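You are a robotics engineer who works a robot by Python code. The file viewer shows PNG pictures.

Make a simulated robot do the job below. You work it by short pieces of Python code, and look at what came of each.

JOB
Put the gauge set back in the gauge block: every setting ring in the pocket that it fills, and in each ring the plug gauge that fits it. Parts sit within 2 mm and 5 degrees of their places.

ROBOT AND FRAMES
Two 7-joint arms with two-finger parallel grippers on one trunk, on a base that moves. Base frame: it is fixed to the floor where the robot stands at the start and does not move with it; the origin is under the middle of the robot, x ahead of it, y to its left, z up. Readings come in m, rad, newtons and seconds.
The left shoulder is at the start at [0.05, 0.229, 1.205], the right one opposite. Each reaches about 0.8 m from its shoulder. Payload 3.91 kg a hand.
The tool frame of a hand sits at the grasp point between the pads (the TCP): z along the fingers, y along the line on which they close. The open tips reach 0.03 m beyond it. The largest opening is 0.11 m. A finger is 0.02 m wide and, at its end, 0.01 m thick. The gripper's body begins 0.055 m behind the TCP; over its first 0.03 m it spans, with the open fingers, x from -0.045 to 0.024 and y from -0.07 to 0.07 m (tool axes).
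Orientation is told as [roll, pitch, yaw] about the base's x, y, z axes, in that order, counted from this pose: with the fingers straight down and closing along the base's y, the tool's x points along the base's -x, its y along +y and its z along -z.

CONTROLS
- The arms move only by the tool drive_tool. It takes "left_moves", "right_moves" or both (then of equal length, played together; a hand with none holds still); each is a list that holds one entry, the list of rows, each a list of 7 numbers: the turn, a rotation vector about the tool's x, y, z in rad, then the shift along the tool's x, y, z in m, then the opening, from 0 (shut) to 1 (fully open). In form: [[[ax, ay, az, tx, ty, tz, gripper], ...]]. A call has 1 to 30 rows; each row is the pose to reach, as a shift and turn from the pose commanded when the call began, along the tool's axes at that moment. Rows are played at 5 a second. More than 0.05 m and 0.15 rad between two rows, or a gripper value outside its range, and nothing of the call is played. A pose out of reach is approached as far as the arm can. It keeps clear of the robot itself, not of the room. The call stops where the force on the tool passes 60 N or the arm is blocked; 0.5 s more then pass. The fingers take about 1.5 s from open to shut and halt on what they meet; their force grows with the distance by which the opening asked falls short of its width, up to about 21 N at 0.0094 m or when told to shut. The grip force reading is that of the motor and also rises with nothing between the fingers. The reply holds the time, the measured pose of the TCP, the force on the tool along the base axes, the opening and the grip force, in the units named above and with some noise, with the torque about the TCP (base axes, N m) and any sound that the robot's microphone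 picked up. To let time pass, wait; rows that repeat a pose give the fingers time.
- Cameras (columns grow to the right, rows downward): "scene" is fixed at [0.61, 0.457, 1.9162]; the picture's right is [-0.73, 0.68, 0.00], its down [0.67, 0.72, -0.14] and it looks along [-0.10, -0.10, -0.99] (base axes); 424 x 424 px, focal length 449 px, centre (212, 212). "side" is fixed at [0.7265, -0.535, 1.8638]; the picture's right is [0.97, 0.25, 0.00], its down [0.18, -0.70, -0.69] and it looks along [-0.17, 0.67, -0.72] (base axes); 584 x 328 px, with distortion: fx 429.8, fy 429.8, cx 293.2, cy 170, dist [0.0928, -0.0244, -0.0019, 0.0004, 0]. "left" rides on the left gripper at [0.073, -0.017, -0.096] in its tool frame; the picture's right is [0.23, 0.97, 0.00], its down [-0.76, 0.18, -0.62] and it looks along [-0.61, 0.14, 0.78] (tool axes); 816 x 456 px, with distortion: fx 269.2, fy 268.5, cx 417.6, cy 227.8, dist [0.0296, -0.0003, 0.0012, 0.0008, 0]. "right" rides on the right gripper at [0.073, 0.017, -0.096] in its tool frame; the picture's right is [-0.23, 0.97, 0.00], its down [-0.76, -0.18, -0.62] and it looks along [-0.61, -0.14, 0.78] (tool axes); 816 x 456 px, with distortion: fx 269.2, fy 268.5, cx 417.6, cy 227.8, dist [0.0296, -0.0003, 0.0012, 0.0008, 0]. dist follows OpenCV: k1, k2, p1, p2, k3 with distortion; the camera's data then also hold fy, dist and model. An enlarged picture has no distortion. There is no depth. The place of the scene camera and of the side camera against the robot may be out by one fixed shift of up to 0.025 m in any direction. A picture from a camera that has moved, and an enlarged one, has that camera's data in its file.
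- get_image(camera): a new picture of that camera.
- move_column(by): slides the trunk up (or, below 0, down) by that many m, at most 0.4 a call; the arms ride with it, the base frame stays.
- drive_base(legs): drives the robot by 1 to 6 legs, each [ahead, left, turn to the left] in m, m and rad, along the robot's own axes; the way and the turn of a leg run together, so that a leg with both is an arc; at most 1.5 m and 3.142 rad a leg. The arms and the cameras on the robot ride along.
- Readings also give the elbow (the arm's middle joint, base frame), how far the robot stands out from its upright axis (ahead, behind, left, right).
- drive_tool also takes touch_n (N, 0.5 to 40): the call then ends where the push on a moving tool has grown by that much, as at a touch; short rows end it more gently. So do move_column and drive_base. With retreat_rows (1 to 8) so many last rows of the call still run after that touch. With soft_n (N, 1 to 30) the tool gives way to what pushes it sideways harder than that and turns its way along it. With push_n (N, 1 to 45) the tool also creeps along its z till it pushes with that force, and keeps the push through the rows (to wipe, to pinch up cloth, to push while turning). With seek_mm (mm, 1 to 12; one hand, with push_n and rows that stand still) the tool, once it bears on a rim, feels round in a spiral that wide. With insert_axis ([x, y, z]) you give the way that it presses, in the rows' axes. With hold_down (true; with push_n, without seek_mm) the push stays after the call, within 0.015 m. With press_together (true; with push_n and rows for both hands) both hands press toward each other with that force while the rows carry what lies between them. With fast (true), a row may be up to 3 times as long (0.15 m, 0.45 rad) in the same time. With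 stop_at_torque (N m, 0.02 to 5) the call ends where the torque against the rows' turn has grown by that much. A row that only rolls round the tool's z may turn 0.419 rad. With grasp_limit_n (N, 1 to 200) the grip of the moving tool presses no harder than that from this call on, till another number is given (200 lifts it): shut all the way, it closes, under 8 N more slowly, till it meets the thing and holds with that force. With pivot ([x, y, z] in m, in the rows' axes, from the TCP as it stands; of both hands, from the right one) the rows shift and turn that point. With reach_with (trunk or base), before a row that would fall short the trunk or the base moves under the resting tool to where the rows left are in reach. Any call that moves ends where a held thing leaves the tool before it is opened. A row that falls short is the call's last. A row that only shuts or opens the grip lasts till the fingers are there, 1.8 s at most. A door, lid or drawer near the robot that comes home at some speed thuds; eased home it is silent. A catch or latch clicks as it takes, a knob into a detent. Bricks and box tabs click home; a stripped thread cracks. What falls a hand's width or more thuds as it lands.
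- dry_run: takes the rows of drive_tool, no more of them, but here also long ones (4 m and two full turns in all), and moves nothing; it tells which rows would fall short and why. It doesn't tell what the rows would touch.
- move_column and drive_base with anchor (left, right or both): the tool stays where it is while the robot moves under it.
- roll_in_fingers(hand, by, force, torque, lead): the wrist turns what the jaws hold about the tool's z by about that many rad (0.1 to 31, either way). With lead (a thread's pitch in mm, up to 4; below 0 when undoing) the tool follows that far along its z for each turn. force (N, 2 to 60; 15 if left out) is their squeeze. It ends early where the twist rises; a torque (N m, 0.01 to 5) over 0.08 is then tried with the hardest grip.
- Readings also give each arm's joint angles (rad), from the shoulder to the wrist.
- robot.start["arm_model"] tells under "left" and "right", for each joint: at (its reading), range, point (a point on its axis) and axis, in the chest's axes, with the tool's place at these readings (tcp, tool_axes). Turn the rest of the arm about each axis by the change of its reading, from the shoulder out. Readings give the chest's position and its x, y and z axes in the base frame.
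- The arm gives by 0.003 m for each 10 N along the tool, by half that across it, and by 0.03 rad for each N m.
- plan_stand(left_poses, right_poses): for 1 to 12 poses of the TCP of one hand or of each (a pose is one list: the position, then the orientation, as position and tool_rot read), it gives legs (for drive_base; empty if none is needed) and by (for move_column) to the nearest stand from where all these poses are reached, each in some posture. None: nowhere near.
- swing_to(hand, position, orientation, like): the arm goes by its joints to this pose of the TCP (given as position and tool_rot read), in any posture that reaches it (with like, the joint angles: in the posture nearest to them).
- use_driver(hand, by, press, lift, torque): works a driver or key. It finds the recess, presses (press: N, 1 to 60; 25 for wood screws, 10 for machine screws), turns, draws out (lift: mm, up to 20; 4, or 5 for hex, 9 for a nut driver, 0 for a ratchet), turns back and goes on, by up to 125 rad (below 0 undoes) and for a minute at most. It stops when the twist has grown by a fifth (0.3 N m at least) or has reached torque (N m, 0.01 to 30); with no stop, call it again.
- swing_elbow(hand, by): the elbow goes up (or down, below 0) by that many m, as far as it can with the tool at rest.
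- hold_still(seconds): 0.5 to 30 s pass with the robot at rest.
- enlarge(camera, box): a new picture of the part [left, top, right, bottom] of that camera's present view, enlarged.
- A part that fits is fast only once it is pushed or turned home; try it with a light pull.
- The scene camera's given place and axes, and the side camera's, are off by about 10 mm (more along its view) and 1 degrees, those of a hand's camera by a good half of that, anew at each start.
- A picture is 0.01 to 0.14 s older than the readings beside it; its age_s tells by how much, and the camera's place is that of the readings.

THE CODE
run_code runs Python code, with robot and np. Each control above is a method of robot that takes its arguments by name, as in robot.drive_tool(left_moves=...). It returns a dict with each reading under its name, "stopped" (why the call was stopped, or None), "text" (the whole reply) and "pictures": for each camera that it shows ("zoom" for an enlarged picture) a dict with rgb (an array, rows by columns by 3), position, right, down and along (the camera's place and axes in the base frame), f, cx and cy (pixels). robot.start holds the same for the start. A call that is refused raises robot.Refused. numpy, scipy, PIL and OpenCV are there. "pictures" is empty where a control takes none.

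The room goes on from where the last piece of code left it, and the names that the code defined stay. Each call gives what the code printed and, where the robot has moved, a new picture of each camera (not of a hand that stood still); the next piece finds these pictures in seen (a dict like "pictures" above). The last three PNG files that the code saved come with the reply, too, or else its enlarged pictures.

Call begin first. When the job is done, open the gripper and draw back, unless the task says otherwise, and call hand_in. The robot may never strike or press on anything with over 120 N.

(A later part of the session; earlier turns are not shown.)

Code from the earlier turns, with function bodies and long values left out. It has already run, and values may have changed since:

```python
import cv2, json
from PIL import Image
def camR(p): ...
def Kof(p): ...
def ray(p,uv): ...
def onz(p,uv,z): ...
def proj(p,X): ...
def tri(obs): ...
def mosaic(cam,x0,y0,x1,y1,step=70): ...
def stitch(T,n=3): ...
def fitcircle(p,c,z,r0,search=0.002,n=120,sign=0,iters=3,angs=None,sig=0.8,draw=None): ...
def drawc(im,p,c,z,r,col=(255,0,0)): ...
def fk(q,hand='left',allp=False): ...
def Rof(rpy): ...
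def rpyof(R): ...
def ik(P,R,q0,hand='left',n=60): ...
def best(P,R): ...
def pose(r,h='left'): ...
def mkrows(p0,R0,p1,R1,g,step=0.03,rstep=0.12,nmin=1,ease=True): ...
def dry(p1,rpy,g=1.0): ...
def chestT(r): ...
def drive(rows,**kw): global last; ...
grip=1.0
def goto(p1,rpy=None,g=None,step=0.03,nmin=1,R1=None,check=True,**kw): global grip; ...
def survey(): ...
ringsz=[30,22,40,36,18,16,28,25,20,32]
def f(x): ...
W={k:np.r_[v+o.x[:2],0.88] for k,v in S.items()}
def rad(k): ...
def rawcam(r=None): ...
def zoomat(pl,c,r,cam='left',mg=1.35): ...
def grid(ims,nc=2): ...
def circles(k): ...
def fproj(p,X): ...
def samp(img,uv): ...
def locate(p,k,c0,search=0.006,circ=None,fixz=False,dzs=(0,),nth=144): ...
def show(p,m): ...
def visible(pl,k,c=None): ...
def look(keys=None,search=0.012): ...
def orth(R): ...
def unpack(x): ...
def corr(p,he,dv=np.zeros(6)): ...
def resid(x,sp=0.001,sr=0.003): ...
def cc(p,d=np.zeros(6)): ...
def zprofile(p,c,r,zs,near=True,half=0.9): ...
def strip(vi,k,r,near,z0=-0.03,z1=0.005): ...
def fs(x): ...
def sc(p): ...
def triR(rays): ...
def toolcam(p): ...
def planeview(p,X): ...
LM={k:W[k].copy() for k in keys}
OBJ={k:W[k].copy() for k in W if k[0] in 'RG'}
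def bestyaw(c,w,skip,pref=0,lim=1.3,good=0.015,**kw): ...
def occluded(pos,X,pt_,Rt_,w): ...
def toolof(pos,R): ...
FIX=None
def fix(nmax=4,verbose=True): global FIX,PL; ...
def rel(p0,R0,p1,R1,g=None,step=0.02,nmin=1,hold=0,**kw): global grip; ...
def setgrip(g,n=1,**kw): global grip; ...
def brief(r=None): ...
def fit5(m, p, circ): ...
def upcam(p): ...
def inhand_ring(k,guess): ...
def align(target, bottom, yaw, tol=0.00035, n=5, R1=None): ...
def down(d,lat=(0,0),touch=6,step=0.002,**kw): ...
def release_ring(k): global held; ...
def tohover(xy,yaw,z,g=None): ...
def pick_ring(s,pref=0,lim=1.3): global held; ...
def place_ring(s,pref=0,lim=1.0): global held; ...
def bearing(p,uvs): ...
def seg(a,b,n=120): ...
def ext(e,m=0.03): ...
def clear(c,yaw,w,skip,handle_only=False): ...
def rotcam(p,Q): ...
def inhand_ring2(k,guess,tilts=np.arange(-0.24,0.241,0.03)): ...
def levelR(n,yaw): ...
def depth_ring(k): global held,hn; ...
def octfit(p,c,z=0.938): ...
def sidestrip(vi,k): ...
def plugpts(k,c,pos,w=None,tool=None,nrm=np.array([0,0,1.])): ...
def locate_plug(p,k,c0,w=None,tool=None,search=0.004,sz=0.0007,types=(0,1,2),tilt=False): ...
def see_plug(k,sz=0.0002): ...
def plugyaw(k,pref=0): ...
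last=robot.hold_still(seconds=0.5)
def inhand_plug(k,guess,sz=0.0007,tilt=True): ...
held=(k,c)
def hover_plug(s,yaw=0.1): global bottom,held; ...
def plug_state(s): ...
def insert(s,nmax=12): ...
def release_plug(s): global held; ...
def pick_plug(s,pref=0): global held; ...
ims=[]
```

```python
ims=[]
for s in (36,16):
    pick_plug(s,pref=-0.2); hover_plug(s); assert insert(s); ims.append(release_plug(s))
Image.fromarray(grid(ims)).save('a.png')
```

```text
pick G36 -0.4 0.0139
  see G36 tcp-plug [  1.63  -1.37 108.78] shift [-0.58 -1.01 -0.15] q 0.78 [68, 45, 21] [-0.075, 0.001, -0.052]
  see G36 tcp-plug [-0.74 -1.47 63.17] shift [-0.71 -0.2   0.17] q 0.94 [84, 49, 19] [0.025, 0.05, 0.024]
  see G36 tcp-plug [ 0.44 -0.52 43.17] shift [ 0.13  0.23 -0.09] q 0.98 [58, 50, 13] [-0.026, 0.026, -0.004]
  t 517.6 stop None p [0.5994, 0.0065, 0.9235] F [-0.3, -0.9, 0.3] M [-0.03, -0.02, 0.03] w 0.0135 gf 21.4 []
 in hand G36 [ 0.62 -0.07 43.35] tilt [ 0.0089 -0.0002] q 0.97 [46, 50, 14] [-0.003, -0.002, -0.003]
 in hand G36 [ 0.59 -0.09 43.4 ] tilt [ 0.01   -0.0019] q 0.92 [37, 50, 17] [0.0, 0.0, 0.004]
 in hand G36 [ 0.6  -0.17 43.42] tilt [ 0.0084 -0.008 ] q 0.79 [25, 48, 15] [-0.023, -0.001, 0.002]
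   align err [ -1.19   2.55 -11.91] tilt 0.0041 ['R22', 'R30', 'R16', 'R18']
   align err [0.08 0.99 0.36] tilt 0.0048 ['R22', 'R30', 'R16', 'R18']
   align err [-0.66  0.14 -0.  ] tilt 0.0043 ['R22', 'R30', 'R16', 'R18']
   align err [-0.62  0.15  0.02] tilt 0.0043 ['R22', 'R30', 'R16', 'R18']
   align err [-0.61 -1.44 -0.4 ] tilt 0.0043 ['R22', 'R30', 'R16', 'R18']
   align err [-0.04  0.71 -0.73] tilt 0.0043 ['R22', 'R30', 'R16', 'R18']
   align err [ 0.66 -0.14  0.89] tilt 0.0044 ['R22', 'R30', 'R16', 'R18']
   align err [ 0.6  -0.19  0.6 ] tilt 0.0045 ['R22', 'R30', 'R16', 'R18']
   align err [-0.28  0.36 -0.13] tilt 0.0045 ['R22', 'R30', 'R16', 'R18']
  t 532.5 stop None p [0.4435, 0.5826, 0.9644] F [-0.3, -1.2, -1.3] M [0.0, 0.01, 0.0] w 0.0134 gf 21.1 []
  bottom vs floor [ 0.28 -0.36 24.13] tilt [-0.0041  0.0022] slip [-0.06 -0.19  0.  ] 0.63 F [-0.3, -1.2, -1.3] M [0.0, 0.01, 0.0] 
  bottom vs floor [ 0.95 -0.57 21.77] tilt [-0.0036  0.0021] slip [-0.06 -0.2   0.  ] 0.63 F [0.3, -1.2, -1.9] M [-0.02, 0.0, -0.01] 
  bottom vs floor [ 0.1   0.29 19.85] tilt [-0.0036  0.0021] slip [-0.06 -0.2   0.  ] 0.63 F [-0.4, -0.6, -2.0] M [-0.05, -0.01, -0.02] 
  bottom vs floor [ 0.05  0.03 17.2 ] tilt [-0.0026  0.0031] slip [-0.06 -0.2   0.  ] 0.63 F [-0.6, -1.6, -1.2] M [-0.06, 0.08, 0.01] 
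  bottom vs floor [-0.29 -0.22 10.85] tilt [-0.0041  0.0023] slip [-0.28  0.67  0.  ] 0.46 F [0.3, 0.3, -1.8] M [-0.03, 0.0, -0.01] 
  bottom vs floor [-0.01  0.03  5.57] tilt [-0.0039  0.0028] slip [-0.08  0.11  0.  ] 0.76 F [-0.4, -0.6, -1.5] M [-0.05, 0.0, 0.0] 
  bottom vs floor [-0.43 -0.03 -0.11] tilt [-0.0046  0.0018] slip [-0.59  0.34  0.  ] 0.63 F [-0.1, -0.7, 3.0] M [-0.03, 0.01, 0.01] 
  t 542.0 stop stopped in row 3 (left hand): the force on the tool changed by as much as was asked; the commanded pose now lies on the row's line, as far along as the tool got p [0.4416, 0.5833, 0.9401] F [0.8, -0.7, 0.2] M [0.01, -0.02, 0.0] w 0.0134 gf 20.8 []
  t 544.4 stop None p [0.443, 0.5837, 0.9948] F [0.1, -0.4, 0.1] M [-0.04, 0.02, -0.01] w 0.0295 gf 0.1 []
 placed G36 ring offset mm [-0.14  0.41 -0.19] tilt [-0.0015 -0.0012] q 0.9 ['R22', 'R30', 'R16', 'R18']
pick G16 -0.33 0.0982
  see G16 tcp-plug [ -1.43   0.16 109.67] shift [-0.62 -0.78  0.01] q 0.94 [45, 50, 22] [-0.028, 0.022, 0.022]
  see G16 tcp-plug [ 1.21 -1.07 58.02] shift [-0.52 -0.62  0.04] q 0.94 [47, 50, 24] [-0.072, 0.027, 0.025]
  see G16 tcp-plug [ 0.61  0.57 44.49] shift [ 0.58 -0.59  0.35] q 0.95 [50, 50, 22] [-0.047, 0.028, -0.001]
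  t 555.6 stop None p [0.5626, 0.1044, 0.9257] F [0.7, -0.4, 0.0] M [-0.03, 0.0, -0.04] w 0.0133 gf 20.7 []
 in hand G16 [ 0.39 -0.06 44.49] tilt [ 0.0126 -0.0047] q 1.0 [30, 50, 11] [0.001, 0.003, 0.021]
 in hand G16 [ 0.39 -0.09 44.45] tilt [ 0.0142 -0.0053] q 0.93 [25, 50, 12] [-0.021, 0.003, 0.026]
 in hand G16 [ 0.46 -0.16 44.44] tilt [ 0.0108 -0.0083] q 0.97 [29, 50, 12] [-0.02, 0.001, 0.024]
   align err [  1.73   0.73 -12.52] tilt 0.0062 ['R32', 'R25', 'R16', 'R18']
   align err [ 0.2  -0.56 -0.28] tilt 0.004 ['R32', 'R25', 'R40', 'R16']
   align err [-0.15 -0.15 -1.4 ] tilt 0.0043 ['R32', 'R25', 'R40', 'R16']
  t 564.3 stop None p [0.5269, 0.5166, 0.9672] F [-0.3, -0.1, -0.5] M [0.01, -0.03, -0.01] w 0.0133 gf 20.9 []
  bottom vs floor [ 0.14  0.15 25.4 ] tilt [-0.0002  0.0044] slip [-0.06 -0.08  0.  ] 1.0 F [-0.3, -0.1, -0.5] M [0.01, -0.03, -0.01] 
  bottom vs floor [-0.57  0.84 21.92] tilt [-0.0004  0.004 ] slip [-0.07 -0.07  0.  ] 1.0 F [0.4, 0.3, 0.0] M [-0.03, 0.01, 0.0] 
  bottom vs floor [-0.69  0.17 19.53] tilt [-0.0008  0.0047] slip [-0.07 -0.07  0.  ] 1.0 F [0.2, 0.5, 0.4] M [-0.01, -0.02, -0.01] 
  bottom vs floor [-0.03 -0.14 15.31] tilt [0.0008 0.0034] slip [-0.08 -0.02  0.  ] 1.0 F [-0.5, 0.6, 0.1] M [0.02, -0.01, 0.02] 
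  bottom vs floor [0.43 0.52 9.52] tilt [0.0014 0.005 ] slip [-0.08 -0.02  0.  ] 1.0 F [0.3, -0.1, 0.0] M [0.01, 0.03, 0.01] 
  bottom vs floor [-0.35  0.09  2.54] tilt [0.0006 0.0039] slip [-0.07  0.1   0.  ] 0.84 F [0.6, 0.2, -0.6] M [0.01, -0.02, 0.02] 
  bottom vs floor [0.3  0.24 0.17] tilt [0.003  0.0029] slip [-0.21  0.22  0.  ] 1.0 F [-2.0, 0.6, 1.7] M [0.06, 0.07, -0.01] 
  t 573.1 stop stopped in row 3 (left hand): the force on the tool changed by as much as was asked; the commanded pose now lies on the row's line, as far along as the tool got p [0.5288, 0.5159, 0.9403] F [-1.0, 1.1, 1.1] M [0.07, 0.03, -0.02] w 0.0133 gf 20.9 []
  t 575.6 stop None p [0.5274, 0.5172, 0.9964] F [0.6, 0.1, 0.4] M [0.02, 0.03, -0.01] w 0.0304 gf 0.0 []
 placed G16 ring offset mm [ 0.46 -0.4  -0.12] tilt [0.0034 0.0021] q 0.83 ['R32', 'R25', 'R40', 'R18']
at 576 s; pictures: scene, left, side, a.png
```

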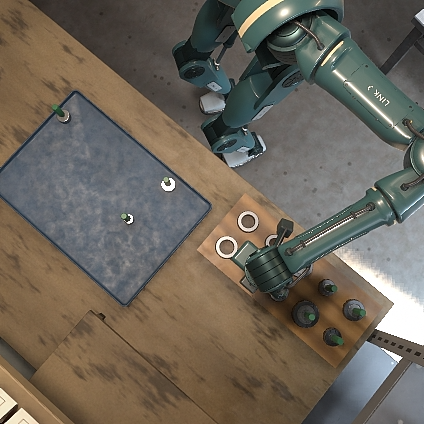

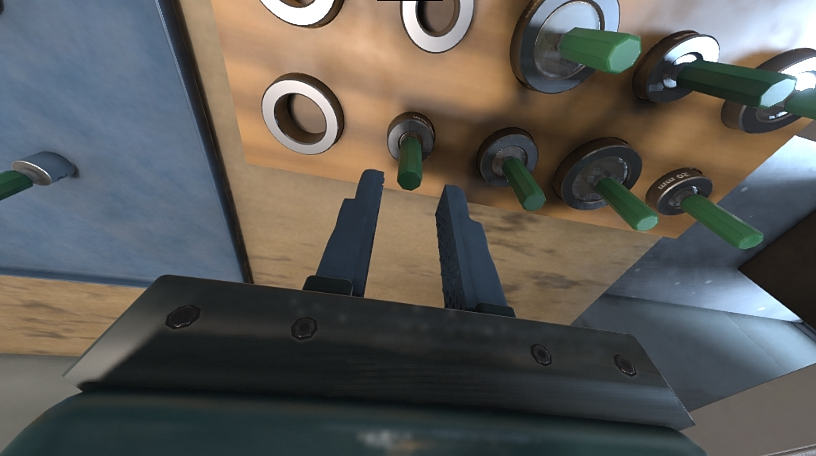

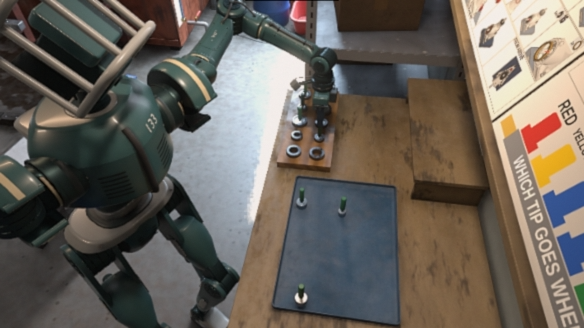

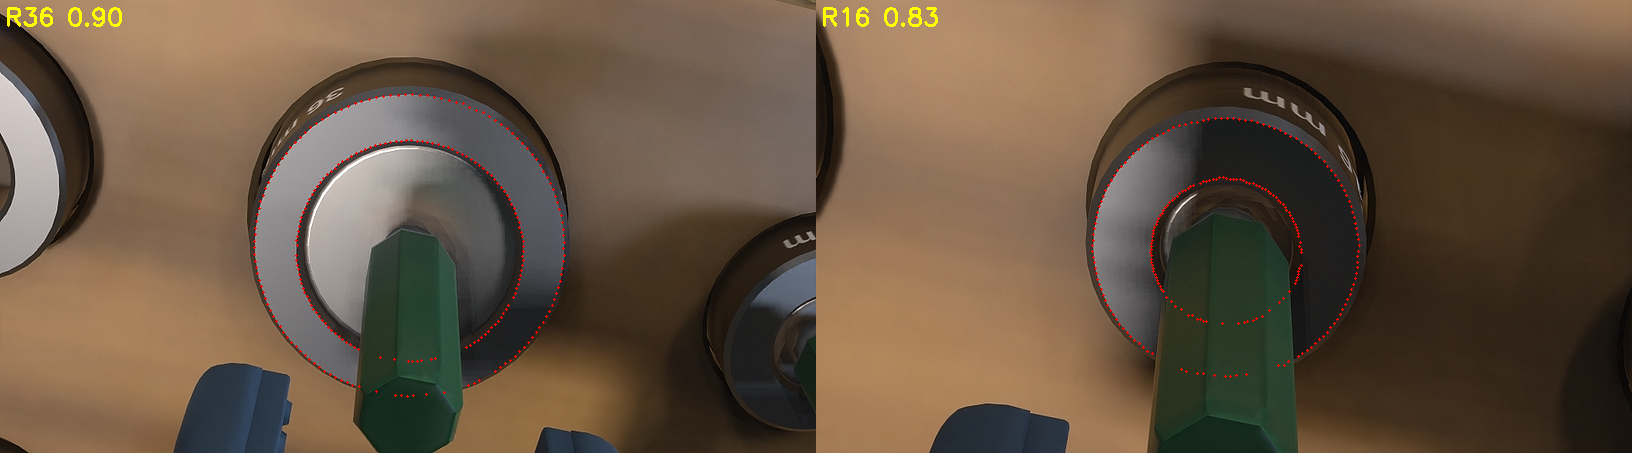

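```python
ims=[]
for s in (22,32,30):
    pick_plug(s,pref=-0.1); hover_plug(s); assert insert(s); ims.append(release_plug(s))
Image.fromarray(grid(ims)).save('a.png')
```

```text
pick G22 -0.37 0.0937
  see G22 tcp-plug [ -1.1    3.71 109.01] shift [-0.17 -0.08  0.01] q 0.95 [77, 50, 22] [-0.025, 0.048, 0.001]
  see G22 tcp-plug [  0.1   -1.23 104.08] shift [0.68 0.43 0.02] q 0.92 [76, 48, 21] [-0.024, 0.048, -0.013]
  see G22 tcp-plug [ 0.57 -1.88 60.  ] shift [ 0.55 -0.63  0.09] q 0.94 [75, 49, 24] [-0.004, 0.095, 0.023]
  see G22 tcp-plug [-0.37 -0.43 42.93] shift [-0.03  0.19  0.22] q 0.92 [72, 49, 24] [-0.026, 0.051, 0.001]
  t 586.0 stop None p [0.6557, 0.2411, 0.9241] F [-0.8, 0.3, 0.5] M [-0.01, -0.01, -0.01] w 0.0132 gf 21.2 []
 in hand G22 [ 0.21 -0.04 43.08] tilt [ 0.0094 -0.0052] q 0.99 [30, 50, 9] [-0.002, -0.002, -0.004]
 in hand G22 [ 0.11 -0.09 43.2 ] tilt [ 0.013  -0.0069] q 0.89 [24, 49, 9] [-0.017, 0.0, -0.006]
 in hand G22 [ 0.2  -0.18 43.21] tilt [ 0.0062 -0.0097] q 0.95 [28, 50, 10] [-0.01, -0.001, 0.011]
   align err [ -0.7   -0.19 -13.16] tilt 0.0038 ['R30', 'R32', 'R36', 'R22']
   align err [ 0.77  0.49 -0.49] tilt 0.0035 ['R30', 'R36', 'R32', 'R18']
   align err [ 0.12 -0.3  -0.23] tilt 0.0039 ['R30', 'R36', 'R32', 'R18']
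  t 594.4 stop None p [0.4518, 0.5081, 0.9629] F [0.5, -0.4, -1.7] M [-0.02, 0.04, -0.02] w 0.0131 gf 21.3 []
  bottom vs floor [-0.12  0.29 24.22] tilt [ 0.0004 -0.004 ] slip [-0.05 -0.05  0.  ] 0.82 F [0.5, -0.4, -1.7] M [-0.02, 0.04, -0.02] 
  bottom vs floor [-0.75 -0.47 20.49] tilt [ 0.0002 -0.0044] slip [-0.05 -0.07  0.  ] 0.88 F [0.0, 0.3, -0.1] M [0.03, -0.01, 0.01] 
  bottom vs floor [-0.58  0.18 18.12] tilt [0.007  0.0029] slip [-0.05 -0.05  0.  ] 0.85 F [-0.8, -0.8, -0.9] M [0.0, 0.01, -0.02] 
  bottom vs floor [-1.09  0.27 12.83] tilt [0.005  0.0029] slip [-0.08  0.06  0.  ] 0.94 F [-0.4, 0.1, -0.7] M [0.02, 0.0, 0.0] 
  bottom vs floor [-0.78 -0.23  5.54] tilt [0.006  0.0017] slip [-0.1   0.11  0.  ] 0.85 F [-0.1, -0.5, -1.3] M [-0.03, 0.0, 0.01] 
  bottom vs floor [-0.76 -0.15  0.14] tilt [0.0059 0.0017] slip [-0.26  0.13  0.  ] 0.71 F [0.3, 0.3, 0.3] M [-0.02, -0.02, -0.02] 
  t 602.7 stop stopped in row 2 (left hand): the force on the tool changed by as much as was asked; the commanded pose now lies on the row's line, as far along as the tool got p [0.452, 0.507, 0.9385] F [0.3, -0.1, 0.0] M [-0.02, 0.02, 0.0] w 0.0131 gf 21.2 []
  t 605.4 stop None p [0.4517, 0.5068, 0.9956] F [0.0, -0.3, -1.0] M [0.0, -0.01, 0.02] w 0.0303 gf 0.0 []
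 placed G22 ring offset mm [ 0.06 -0.34 -0.24] tilt [ 0.0001 -0.0001] q 0.89 ['R30', 'R36', 'R18', 'R40']
pick G32 0.24 0.2295
  see G32 tcp-plug [  3.42   0.87 108.54] shift [ 1.03 -0.41 -0.07] q 0.98 [94, 50, 21] [-0.024, -0.001, -0.027]
  see G32 tcp-plug [  0.77   0.64 104.72] shift [0.02 0.35 0.  ] q 0.98 [95, 50, 20] [-0.003, 0.022, -0.026]
  see G32 tcp-plug [-3.03  1.31 60.54] shift [0.07 0.46 0.12] q 0.91 [63, 50, 24] [-0.001, 0.05, 0.04]
  see G32 tcp-plug [-2.03 -1.08 43.36] shift [ 1.35 -1.09 -0.02] q 0.96 [54, 50, 11] [-0.026, 0.024, -0.03]
  see G32 tcp-plug [-0.   -0.19 43.6 ] shift [ 0.07 -1.87  0.8 ] q 0.98 [60, 50, 14] [-0.002, 0.023, -0.004]
  t 616.4 stop None p [0.5353, 0.2425, 0.9249] F [0.1, 0.1, 0.2] M [-0.02, -0.02, 0.0] w 0.0139 gf 20.7 []
 in hand G32 [-0.02 -0.   43.67] tilt [0.0029 0.0001] q 0.92 [36, 50, 13] [-0.002, -0.001, 0.004]
 in hand G32 [ 0.02 -0.06 43.69] tilt [-0.0007 -0.0037] q 0.9 [34, 50, 13] [0.0, -0.001, 0.011]
 in hand G32 [-0.02 -0.22 43.69] tilt [ 0.003 -0.013] q 0.92 [37, 49, 13] [-0.022, 0.003, 0.023]
   align err [  0.51  -1.04 -13.08] tilt 0.0047 ['R16', 'R22', 'R25', 'R36']
   align err [ 0.38  0.2  -1.42] tilt 0.0035 ['R16', 'R22', 'R25', 'R32']
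  t 623.0 stop None p [0.5344, 0.441, 0.9657] F [-0.4, -0.5, -0.9] M [0.0, 0.03, 0.02] w 0.0139 gf 21.2 []
  bottom vs floor [-0.37 -0.2  25.37] tilt [0.0023 0.0027] slip [-0.02 -0.12  0.  ] 0.88 F [-0.4, -0.5, -0.9] M [0.0, 0.03, 0.02] 
  bottom vs floor [ 0.28  0.67 22.08] tilt [0.0023 0.0033] slip [-0.04 -0.1   0.  ] 0.88 F [-0.1, -0.1, -1.4] M [0.0, -0.03, 0.01] 
  bottom vs floor [ 0.54  0.01 19.26] tilt [0.0036 0.0031] slip [-0.03 -0.1   0.  ] 0.88 F [-0.7, 0.1, -0.9] M [-0.03, 0.03, 0.04] 
  bottom vs floor [ 1.03  0.01 16.51] tilt [0.0026 0.0029] slip [-0.08 -0.02  0.  ] 0.88 F [-0.5, -0.1, -1.0] M [0.01, 0.05, -0.03] 
  bottom vs floor [0.86 0.05 9.92] tilt [0.0014 0.0033] slip [-0.12  0.11  0.  ] 0.93 F [-0.1, -0.4, -2.1] M [-0.01, 0.0, 0.02] 
  bottom vs floor [ 0.95 -0.12  4.09] tilt [0.0043 0.002 ] slip [-0.07  0.23  0.  ] 0.88 F [-0.8, -0.6, -1.4] M [-0.02, 0.07, 0.01] 
  bottom vs floor [ 0.98 -0.04 -0.24] tilt [0.0017 0.0035] slip [-0.22  0.24 -0.  ] 0.74 F [-0.8, -0.3, -0.1] M [-0.02, 0.05, 0.0] 
  t 632.4 stop stopped in row 2 (left hand): the force on the tool changed by as much as was asked; the commanded pose now lies on the row's line, as far along as the tool got p [0.5364, 0.4414, 0.9402] F [-0.3, -0.5, 0.2] M [0.02, 0.0, 0.02] w 0.0139 gf 20.5 []
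  t 634.9 stop None p [0.534, 0.4422, 0.9962] F [0.0, -0.3, 0.1] M [0.03, 0.01, 0.0] w 0.0297 gf 0.1 []
 placed G32 ring offset mm [0.69 0.08 0.02] tilt [0.0012 0.0002] q 0.89 ['R36', 'R16', 'R22', 'R25']
pick G30 -0.19 0.3721
  see G30 tcp-plug [  0.77  -0.55 109.67] shift [-0.25 -0.03  0.1 ] q 0.93 [86, 45, 24] [0.026, 0.025, 0.037]
  see G30 tcp-plug [-0.04  0.95 58.71] shift [ 0.22 -1.35  0.16] q 0.91 [72, 49, 23] [0.052, 0.052, 0.05]
  see G30 tcp-plug [ 2.45  0.54 44.  ] shift [-0.45 -0.5   0.38] q 0.97 [71, 49, 19] [-0.019, 0.031, -0.002]
  see G30 tcp-plug [ 0.28  0.4  43.85] shift [ 0.22 -0.23 -0.58] q 0.96 [67, 50, 15] [-0.048, 0.022, 0.002]
  t 646.7 stop None p [0.606, -0.0491, 0.926] F [-0.9, -0.2, 0.3] M [0.02, 0.0, -0.03] w 0.0133 gf 20.8 []
 in hand G30 [ 0.09 -0.14 43.96] tilt [-0.0007  0.0004] q 0.97 [41, 49, 15] [-0.002, 0.0, 0.028]
 in hand G30 [ 0.06 -0.2  43.99] tilt [ 0.0013 -0.0041] q 0.91 [32, 50, 15] [-0.01, -0.0, 0.034]
 in hand G30 [ 0.11 -0.28 44.01] tilt [-0.0029 -0.0111] q 0.84 [28, 48, 14] [-0.019, -0.003, 0.044]
   align err [ -0.17   0.16 -13.29] tilt 0.0045 ['R22', 'R30', 'R36', 'R25']
   align err [-0.35 -0.38 -0.47] tilt 0.004 ['R22', 'R36', 'R30', 'R25']
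   align err [ 0.37  0.45 -0.11] tilt 0.0048 ['R22', 'R36', 'R30', 'R25']
   align err [-0.26 -0.36  0.16] tilt 0.0048 ['R22', 'R36', 'R25']
  t 656.8 stop None p [0.4604, 0.4314, 0.964] F [-0.2, 0.7, -1.3] M [0.02, 0.0, -0.02] w 0.0133 gf 21.1 []
  bottom vs floor [ 0.25  0.36 23.84] tilt [-0.0006  0.0048] slip [ 0.05 -0.25 -0.  ] 0.74 F [-0.2, 0.7, -1.3] M [0.02, 0.0, -0.02] 
  bottom vs floor [ 0.98 -0.32 21.12] tilt [-0.0002  0.004 ] slip [ 0.03 -0.22  0.  ] 0.74 F [-1.1, 0.9, 0.5] M [0.04, 0.06, 0.01] 
  bottom vs floor [-0.18 -0.55 16.65] tilt [-0.0007  0.0031] slip [-0.04 -0.07  0.  ] 0.83 F [-0.4, 1.5, -1.2] M [0.08, 0.05, 0.0] 
  bottom vs floor [-0.59  0.03 11.5 ] tilt [-0.0008  0.005 ] slip [-0.08  0.14  0.  ] 0.81 F [0.3, -0.1, -0.8] M [0.0, 0.0, 0.0] 
  bottom vs floor [-0.11 -0.29  5.4 ] tilt [-0.0011  0.0047] slip [-0.07  0.18  0.  ] 0.76 F [-0.1, 0.5, -1.2] M [0.0, 0.03, 0.02] 
  bottom vs floor [-0.07 -0.33  0.33] tilt [-0.0019  0.0026] slip [-1.13 -0.1  -0.  ] 0.6 F [-0.4, 0.3, 0.5] M [-0.03, 0.06, 0.01] 
  t 665.1 stop stopped in row 3 (left hand): the force on the tool changed by as much as was asked; the commanded pose now lies on the row's line, as far along as the tool got p [0.4604, 0.4322, 0.9398] F [1.2, 1.0, 0.4] M [0.01, 0.02, -0.04] w 0.0133 gf 21.5 []
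  t 667.5 stop None p [0.4609, 0.4322, 0.9954] F [-0.7, -1.1, 0.9] M [0.0, -0.02, 0.05] w 0.0294 gf 0.0 []
 placed G30 ring offset mm [ 0.49 -0.3  -0.1 ] tilt [-0.004  -0.0011] q 0.87 ['R22', 'R36', 'R25']
at 668 s; pictures: scene, left, side, a.png
```

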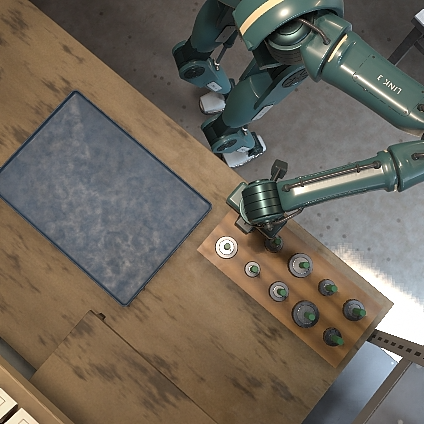

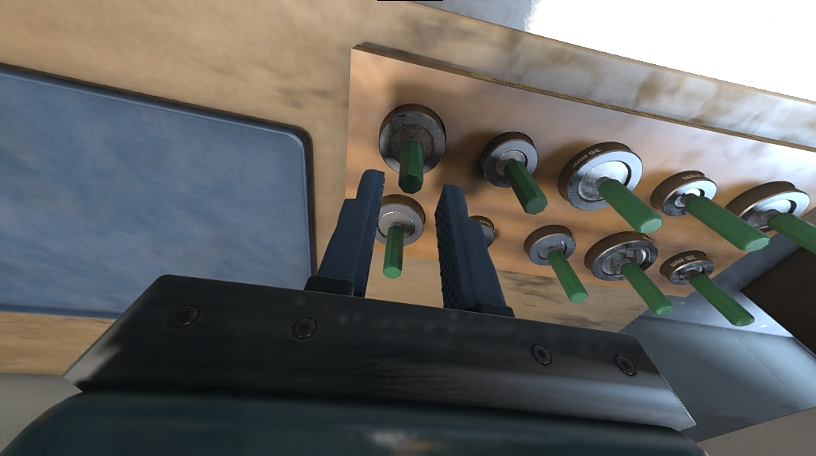

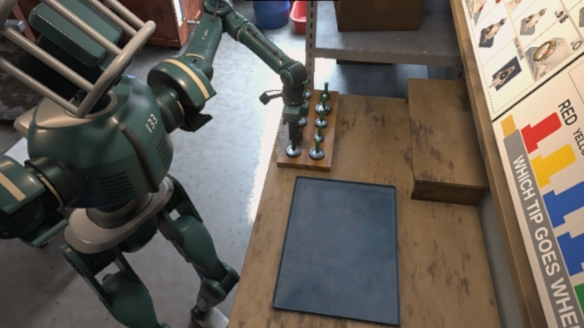

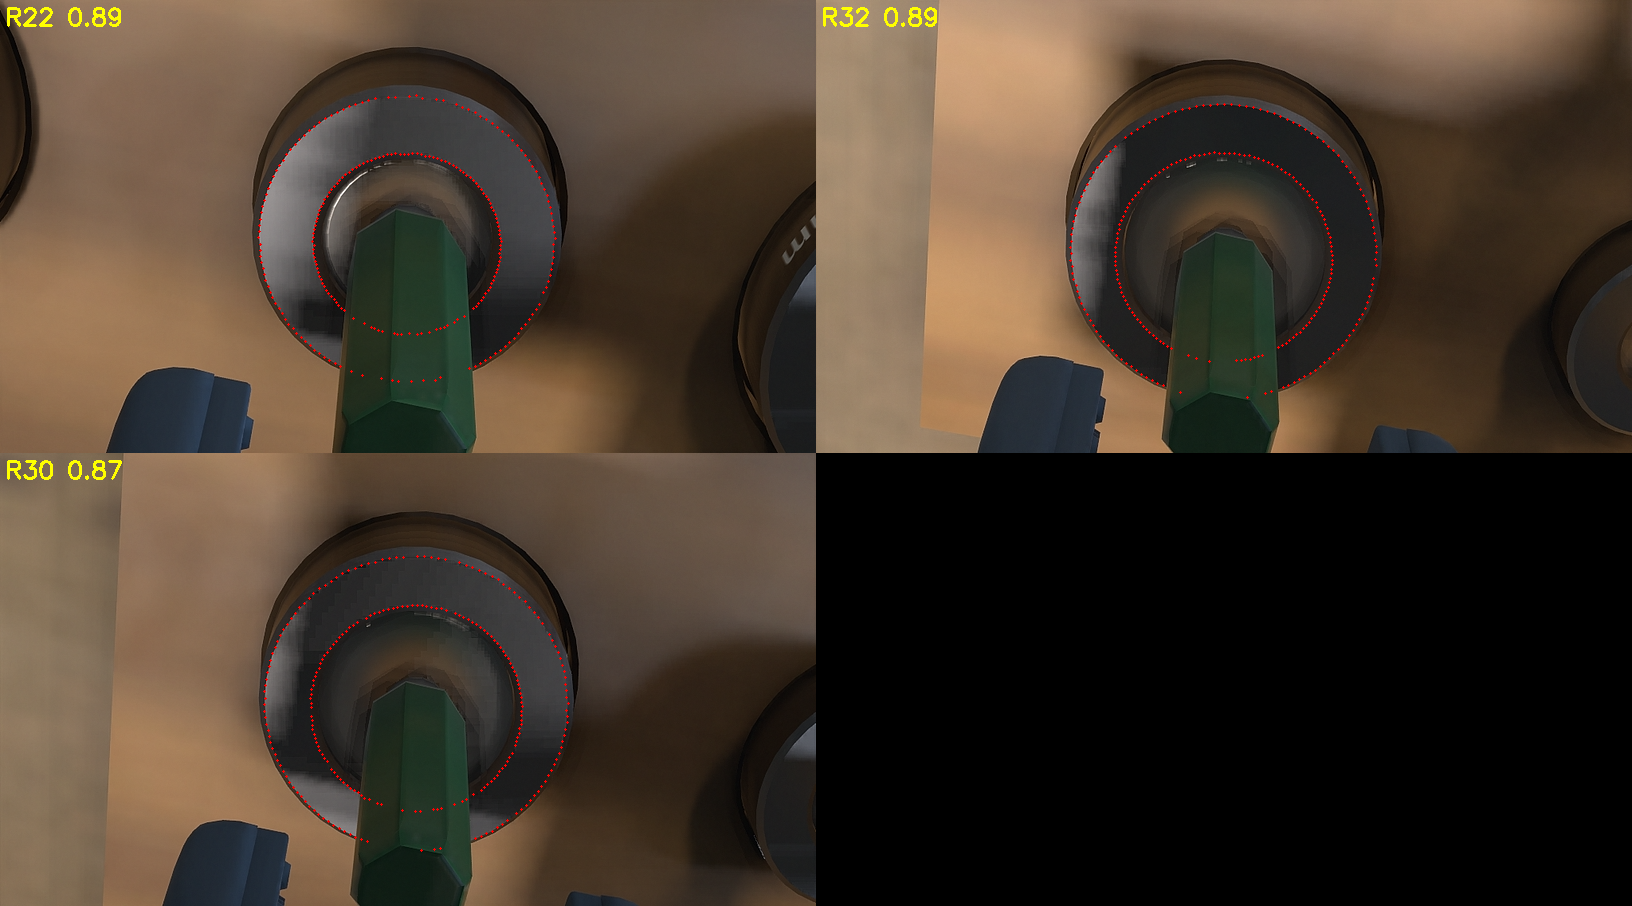

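```python
p,R=pose(last); goto(np.r_[p[:2],1.08],step=0.02)
goto((0.48,0.22,1.10),(0,0,-0.3),g=1.0); setgrip(1.0)
last=robot.drive_base(legs=[[-0.12,0,0]]); print(last['stopped'],last['left_position'],last['left_width'],last['right_width'])
last=robot.hold_still(seconds=2)
Mb3=stitch(mosaic('scene',190,180,400,390)); Mc=sc(Mb3); im=Mb3['rgb'].copy()
for s in sorted(ringsz):
    k='R%d'%s; K=W['K%d'%s]; m=locate(Mc,k,K+[0,0,0.013],search=0.0015,fixz=True)
    b=octfit(Mc,np.r_[m['c'][:2],0],z=0.953)
    print(k,'ring off mm',((m['c']-K)[:2]*1e3).round(2),round(m['q'],2),'handle top vs ring',(b[3]*1e3).round(2),round(b[0],2))
    u=fproj(Mc,np.r_[m['c'][:2],0.953]); cv2.circle(im,(int(u[0]),int(u[1])),2,(255,0,0),-1)
Image.fromarray(im).save('a.png')
r=robot.enlarge(camera='side',box=[245,78,385,178]); Image.fromarray(r['pictures']['zoom']['rgb']).save('b.png')
```

```text
None [0.361, 0.2651, 1.1005] 0.1098 0.1101
R16 ring off mm [ 0.26 -0.42] 0.65 handle top vs ring [0.3  0.15] 0.71
R18 ring off mm [-0.05  0.03] 0.69 handle top vs ring [0.3  0.15] 0.59
R20 ring off mm [0.53 0.15] 0.56 handle top vs ring [0.15 0.45] 0.49
R22 ring off mm [-0.19 -0.42] 0.76 handle top vs ring [0.3  0.15] 0.68
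R25 ring off mm [-0.26 -0.43] 0.82 handle top vs ring [0.15 0.  ] 0.64
R28 ring off mm [0.53 0.05] 0.65 handle top vs ring [0.45 0.15] 0.57
R30 ring off mm [ 0.32 -0.37] 0.85 handle top vs ring [0.3  0.15] 0.74
R32 ring off mm [0.49 0.04] 0.75 handle top vs ring [0.   0.15] 0.75
R36 ring off mm [-0.28  0.38] 0.85 handle top vs ring [0.45 0.15] 0.63
R40 ring off mm [-0.01  0.43] 0.72 handle top vs ring [0.3  0.15] 0.56
at 675 s; pictures: scene, right, left, side, a.png, b.png
```

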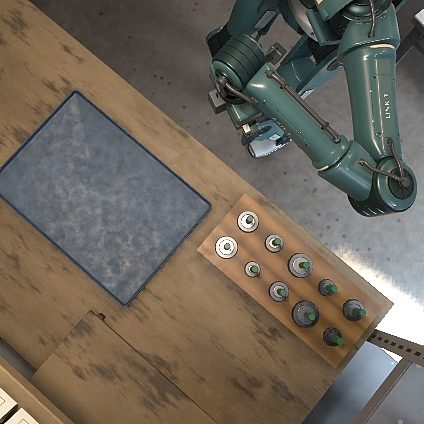

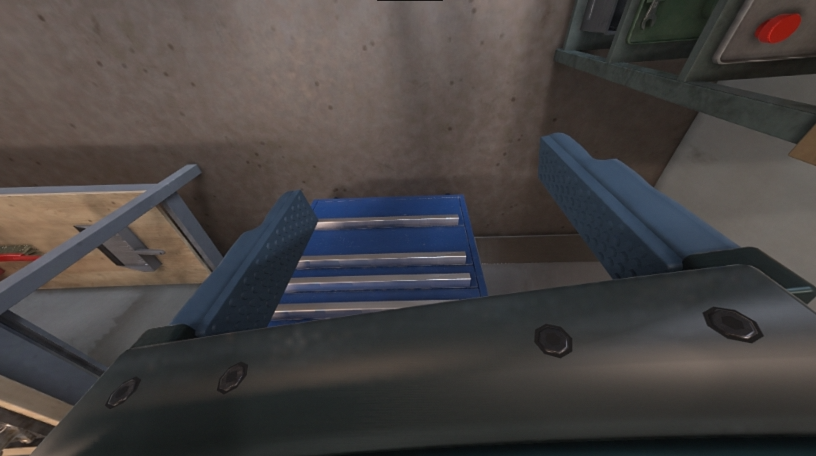

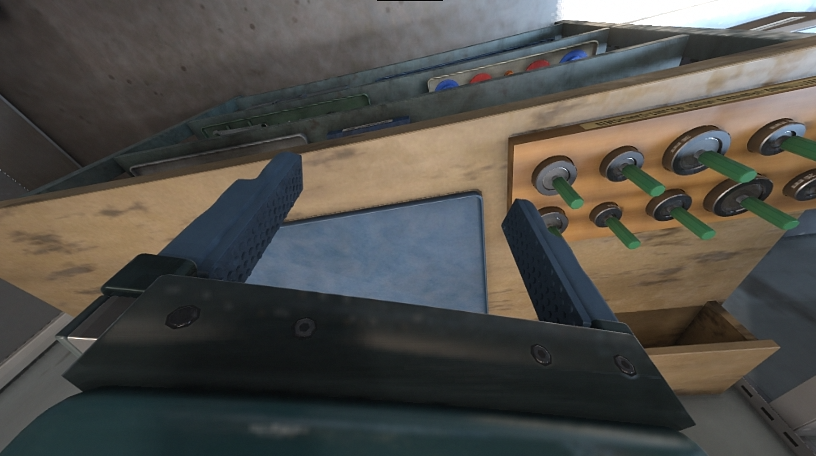

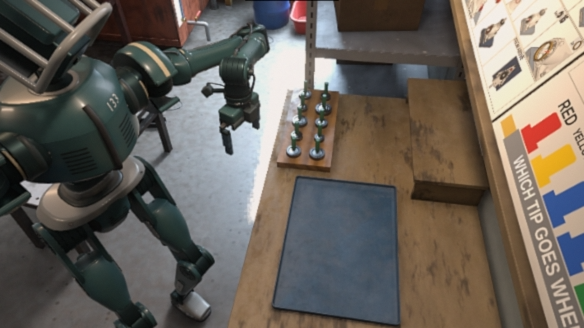

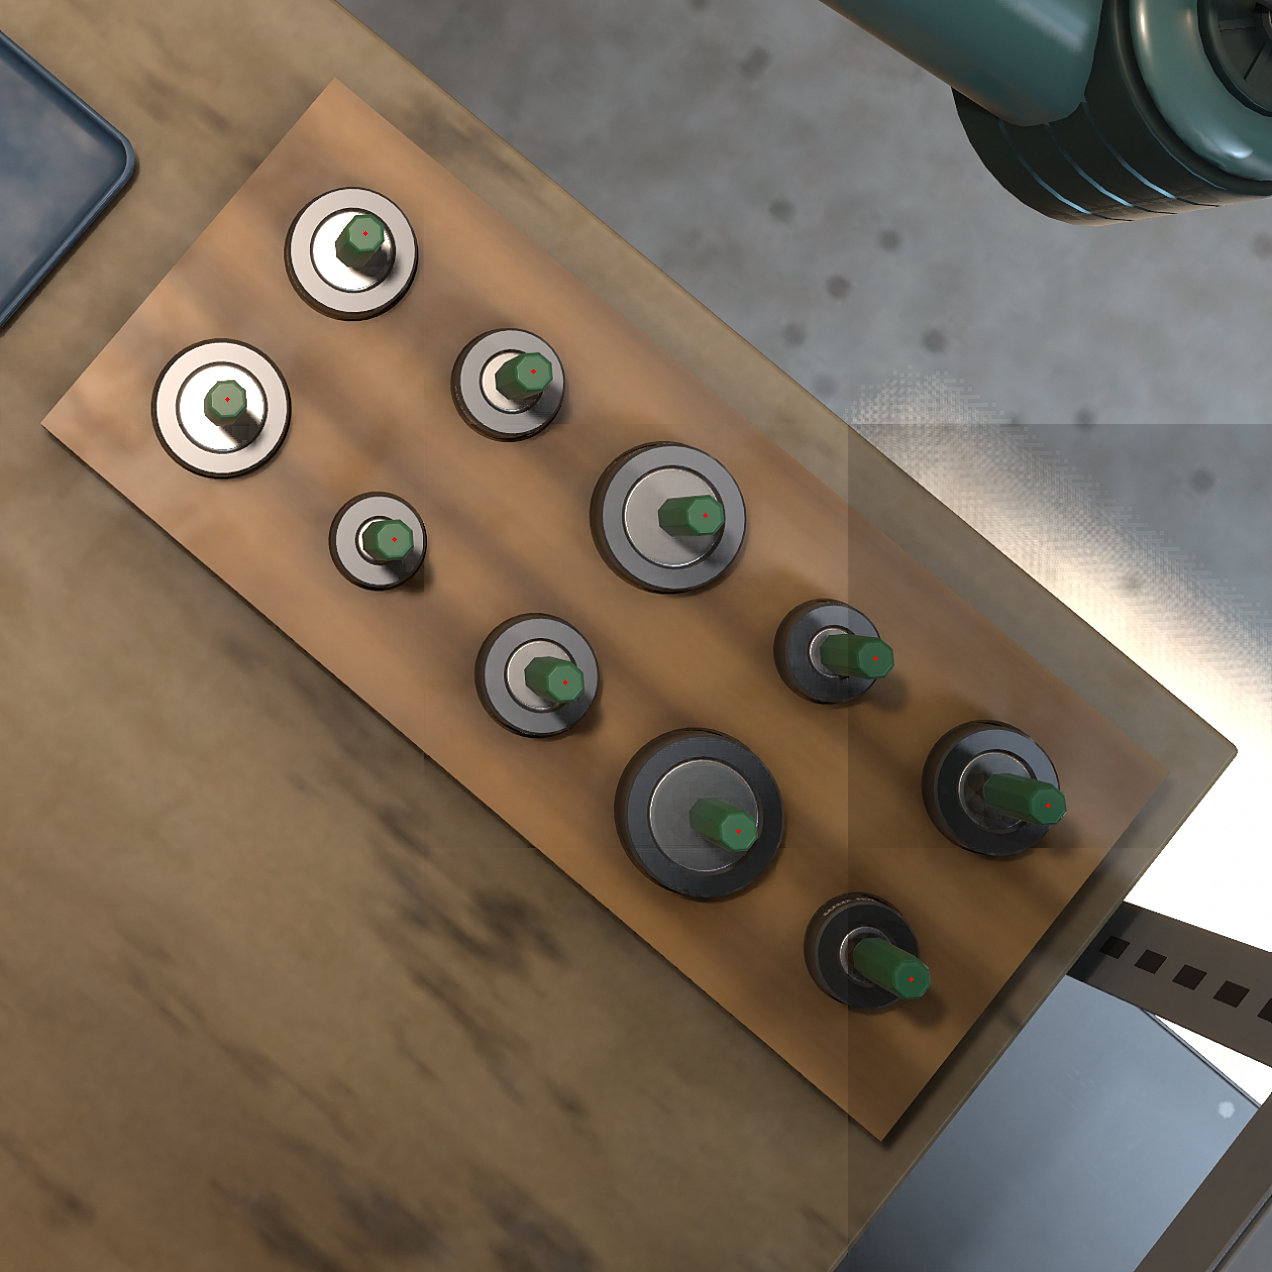

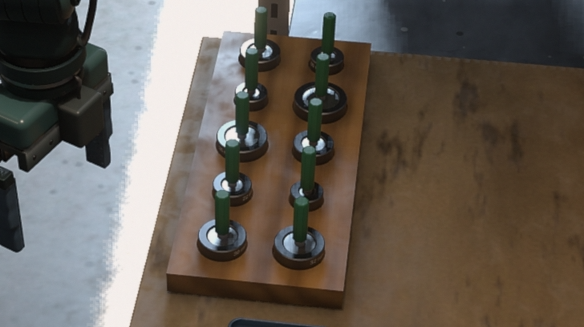

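Request:
hand_in()

```text
Handed in.
```

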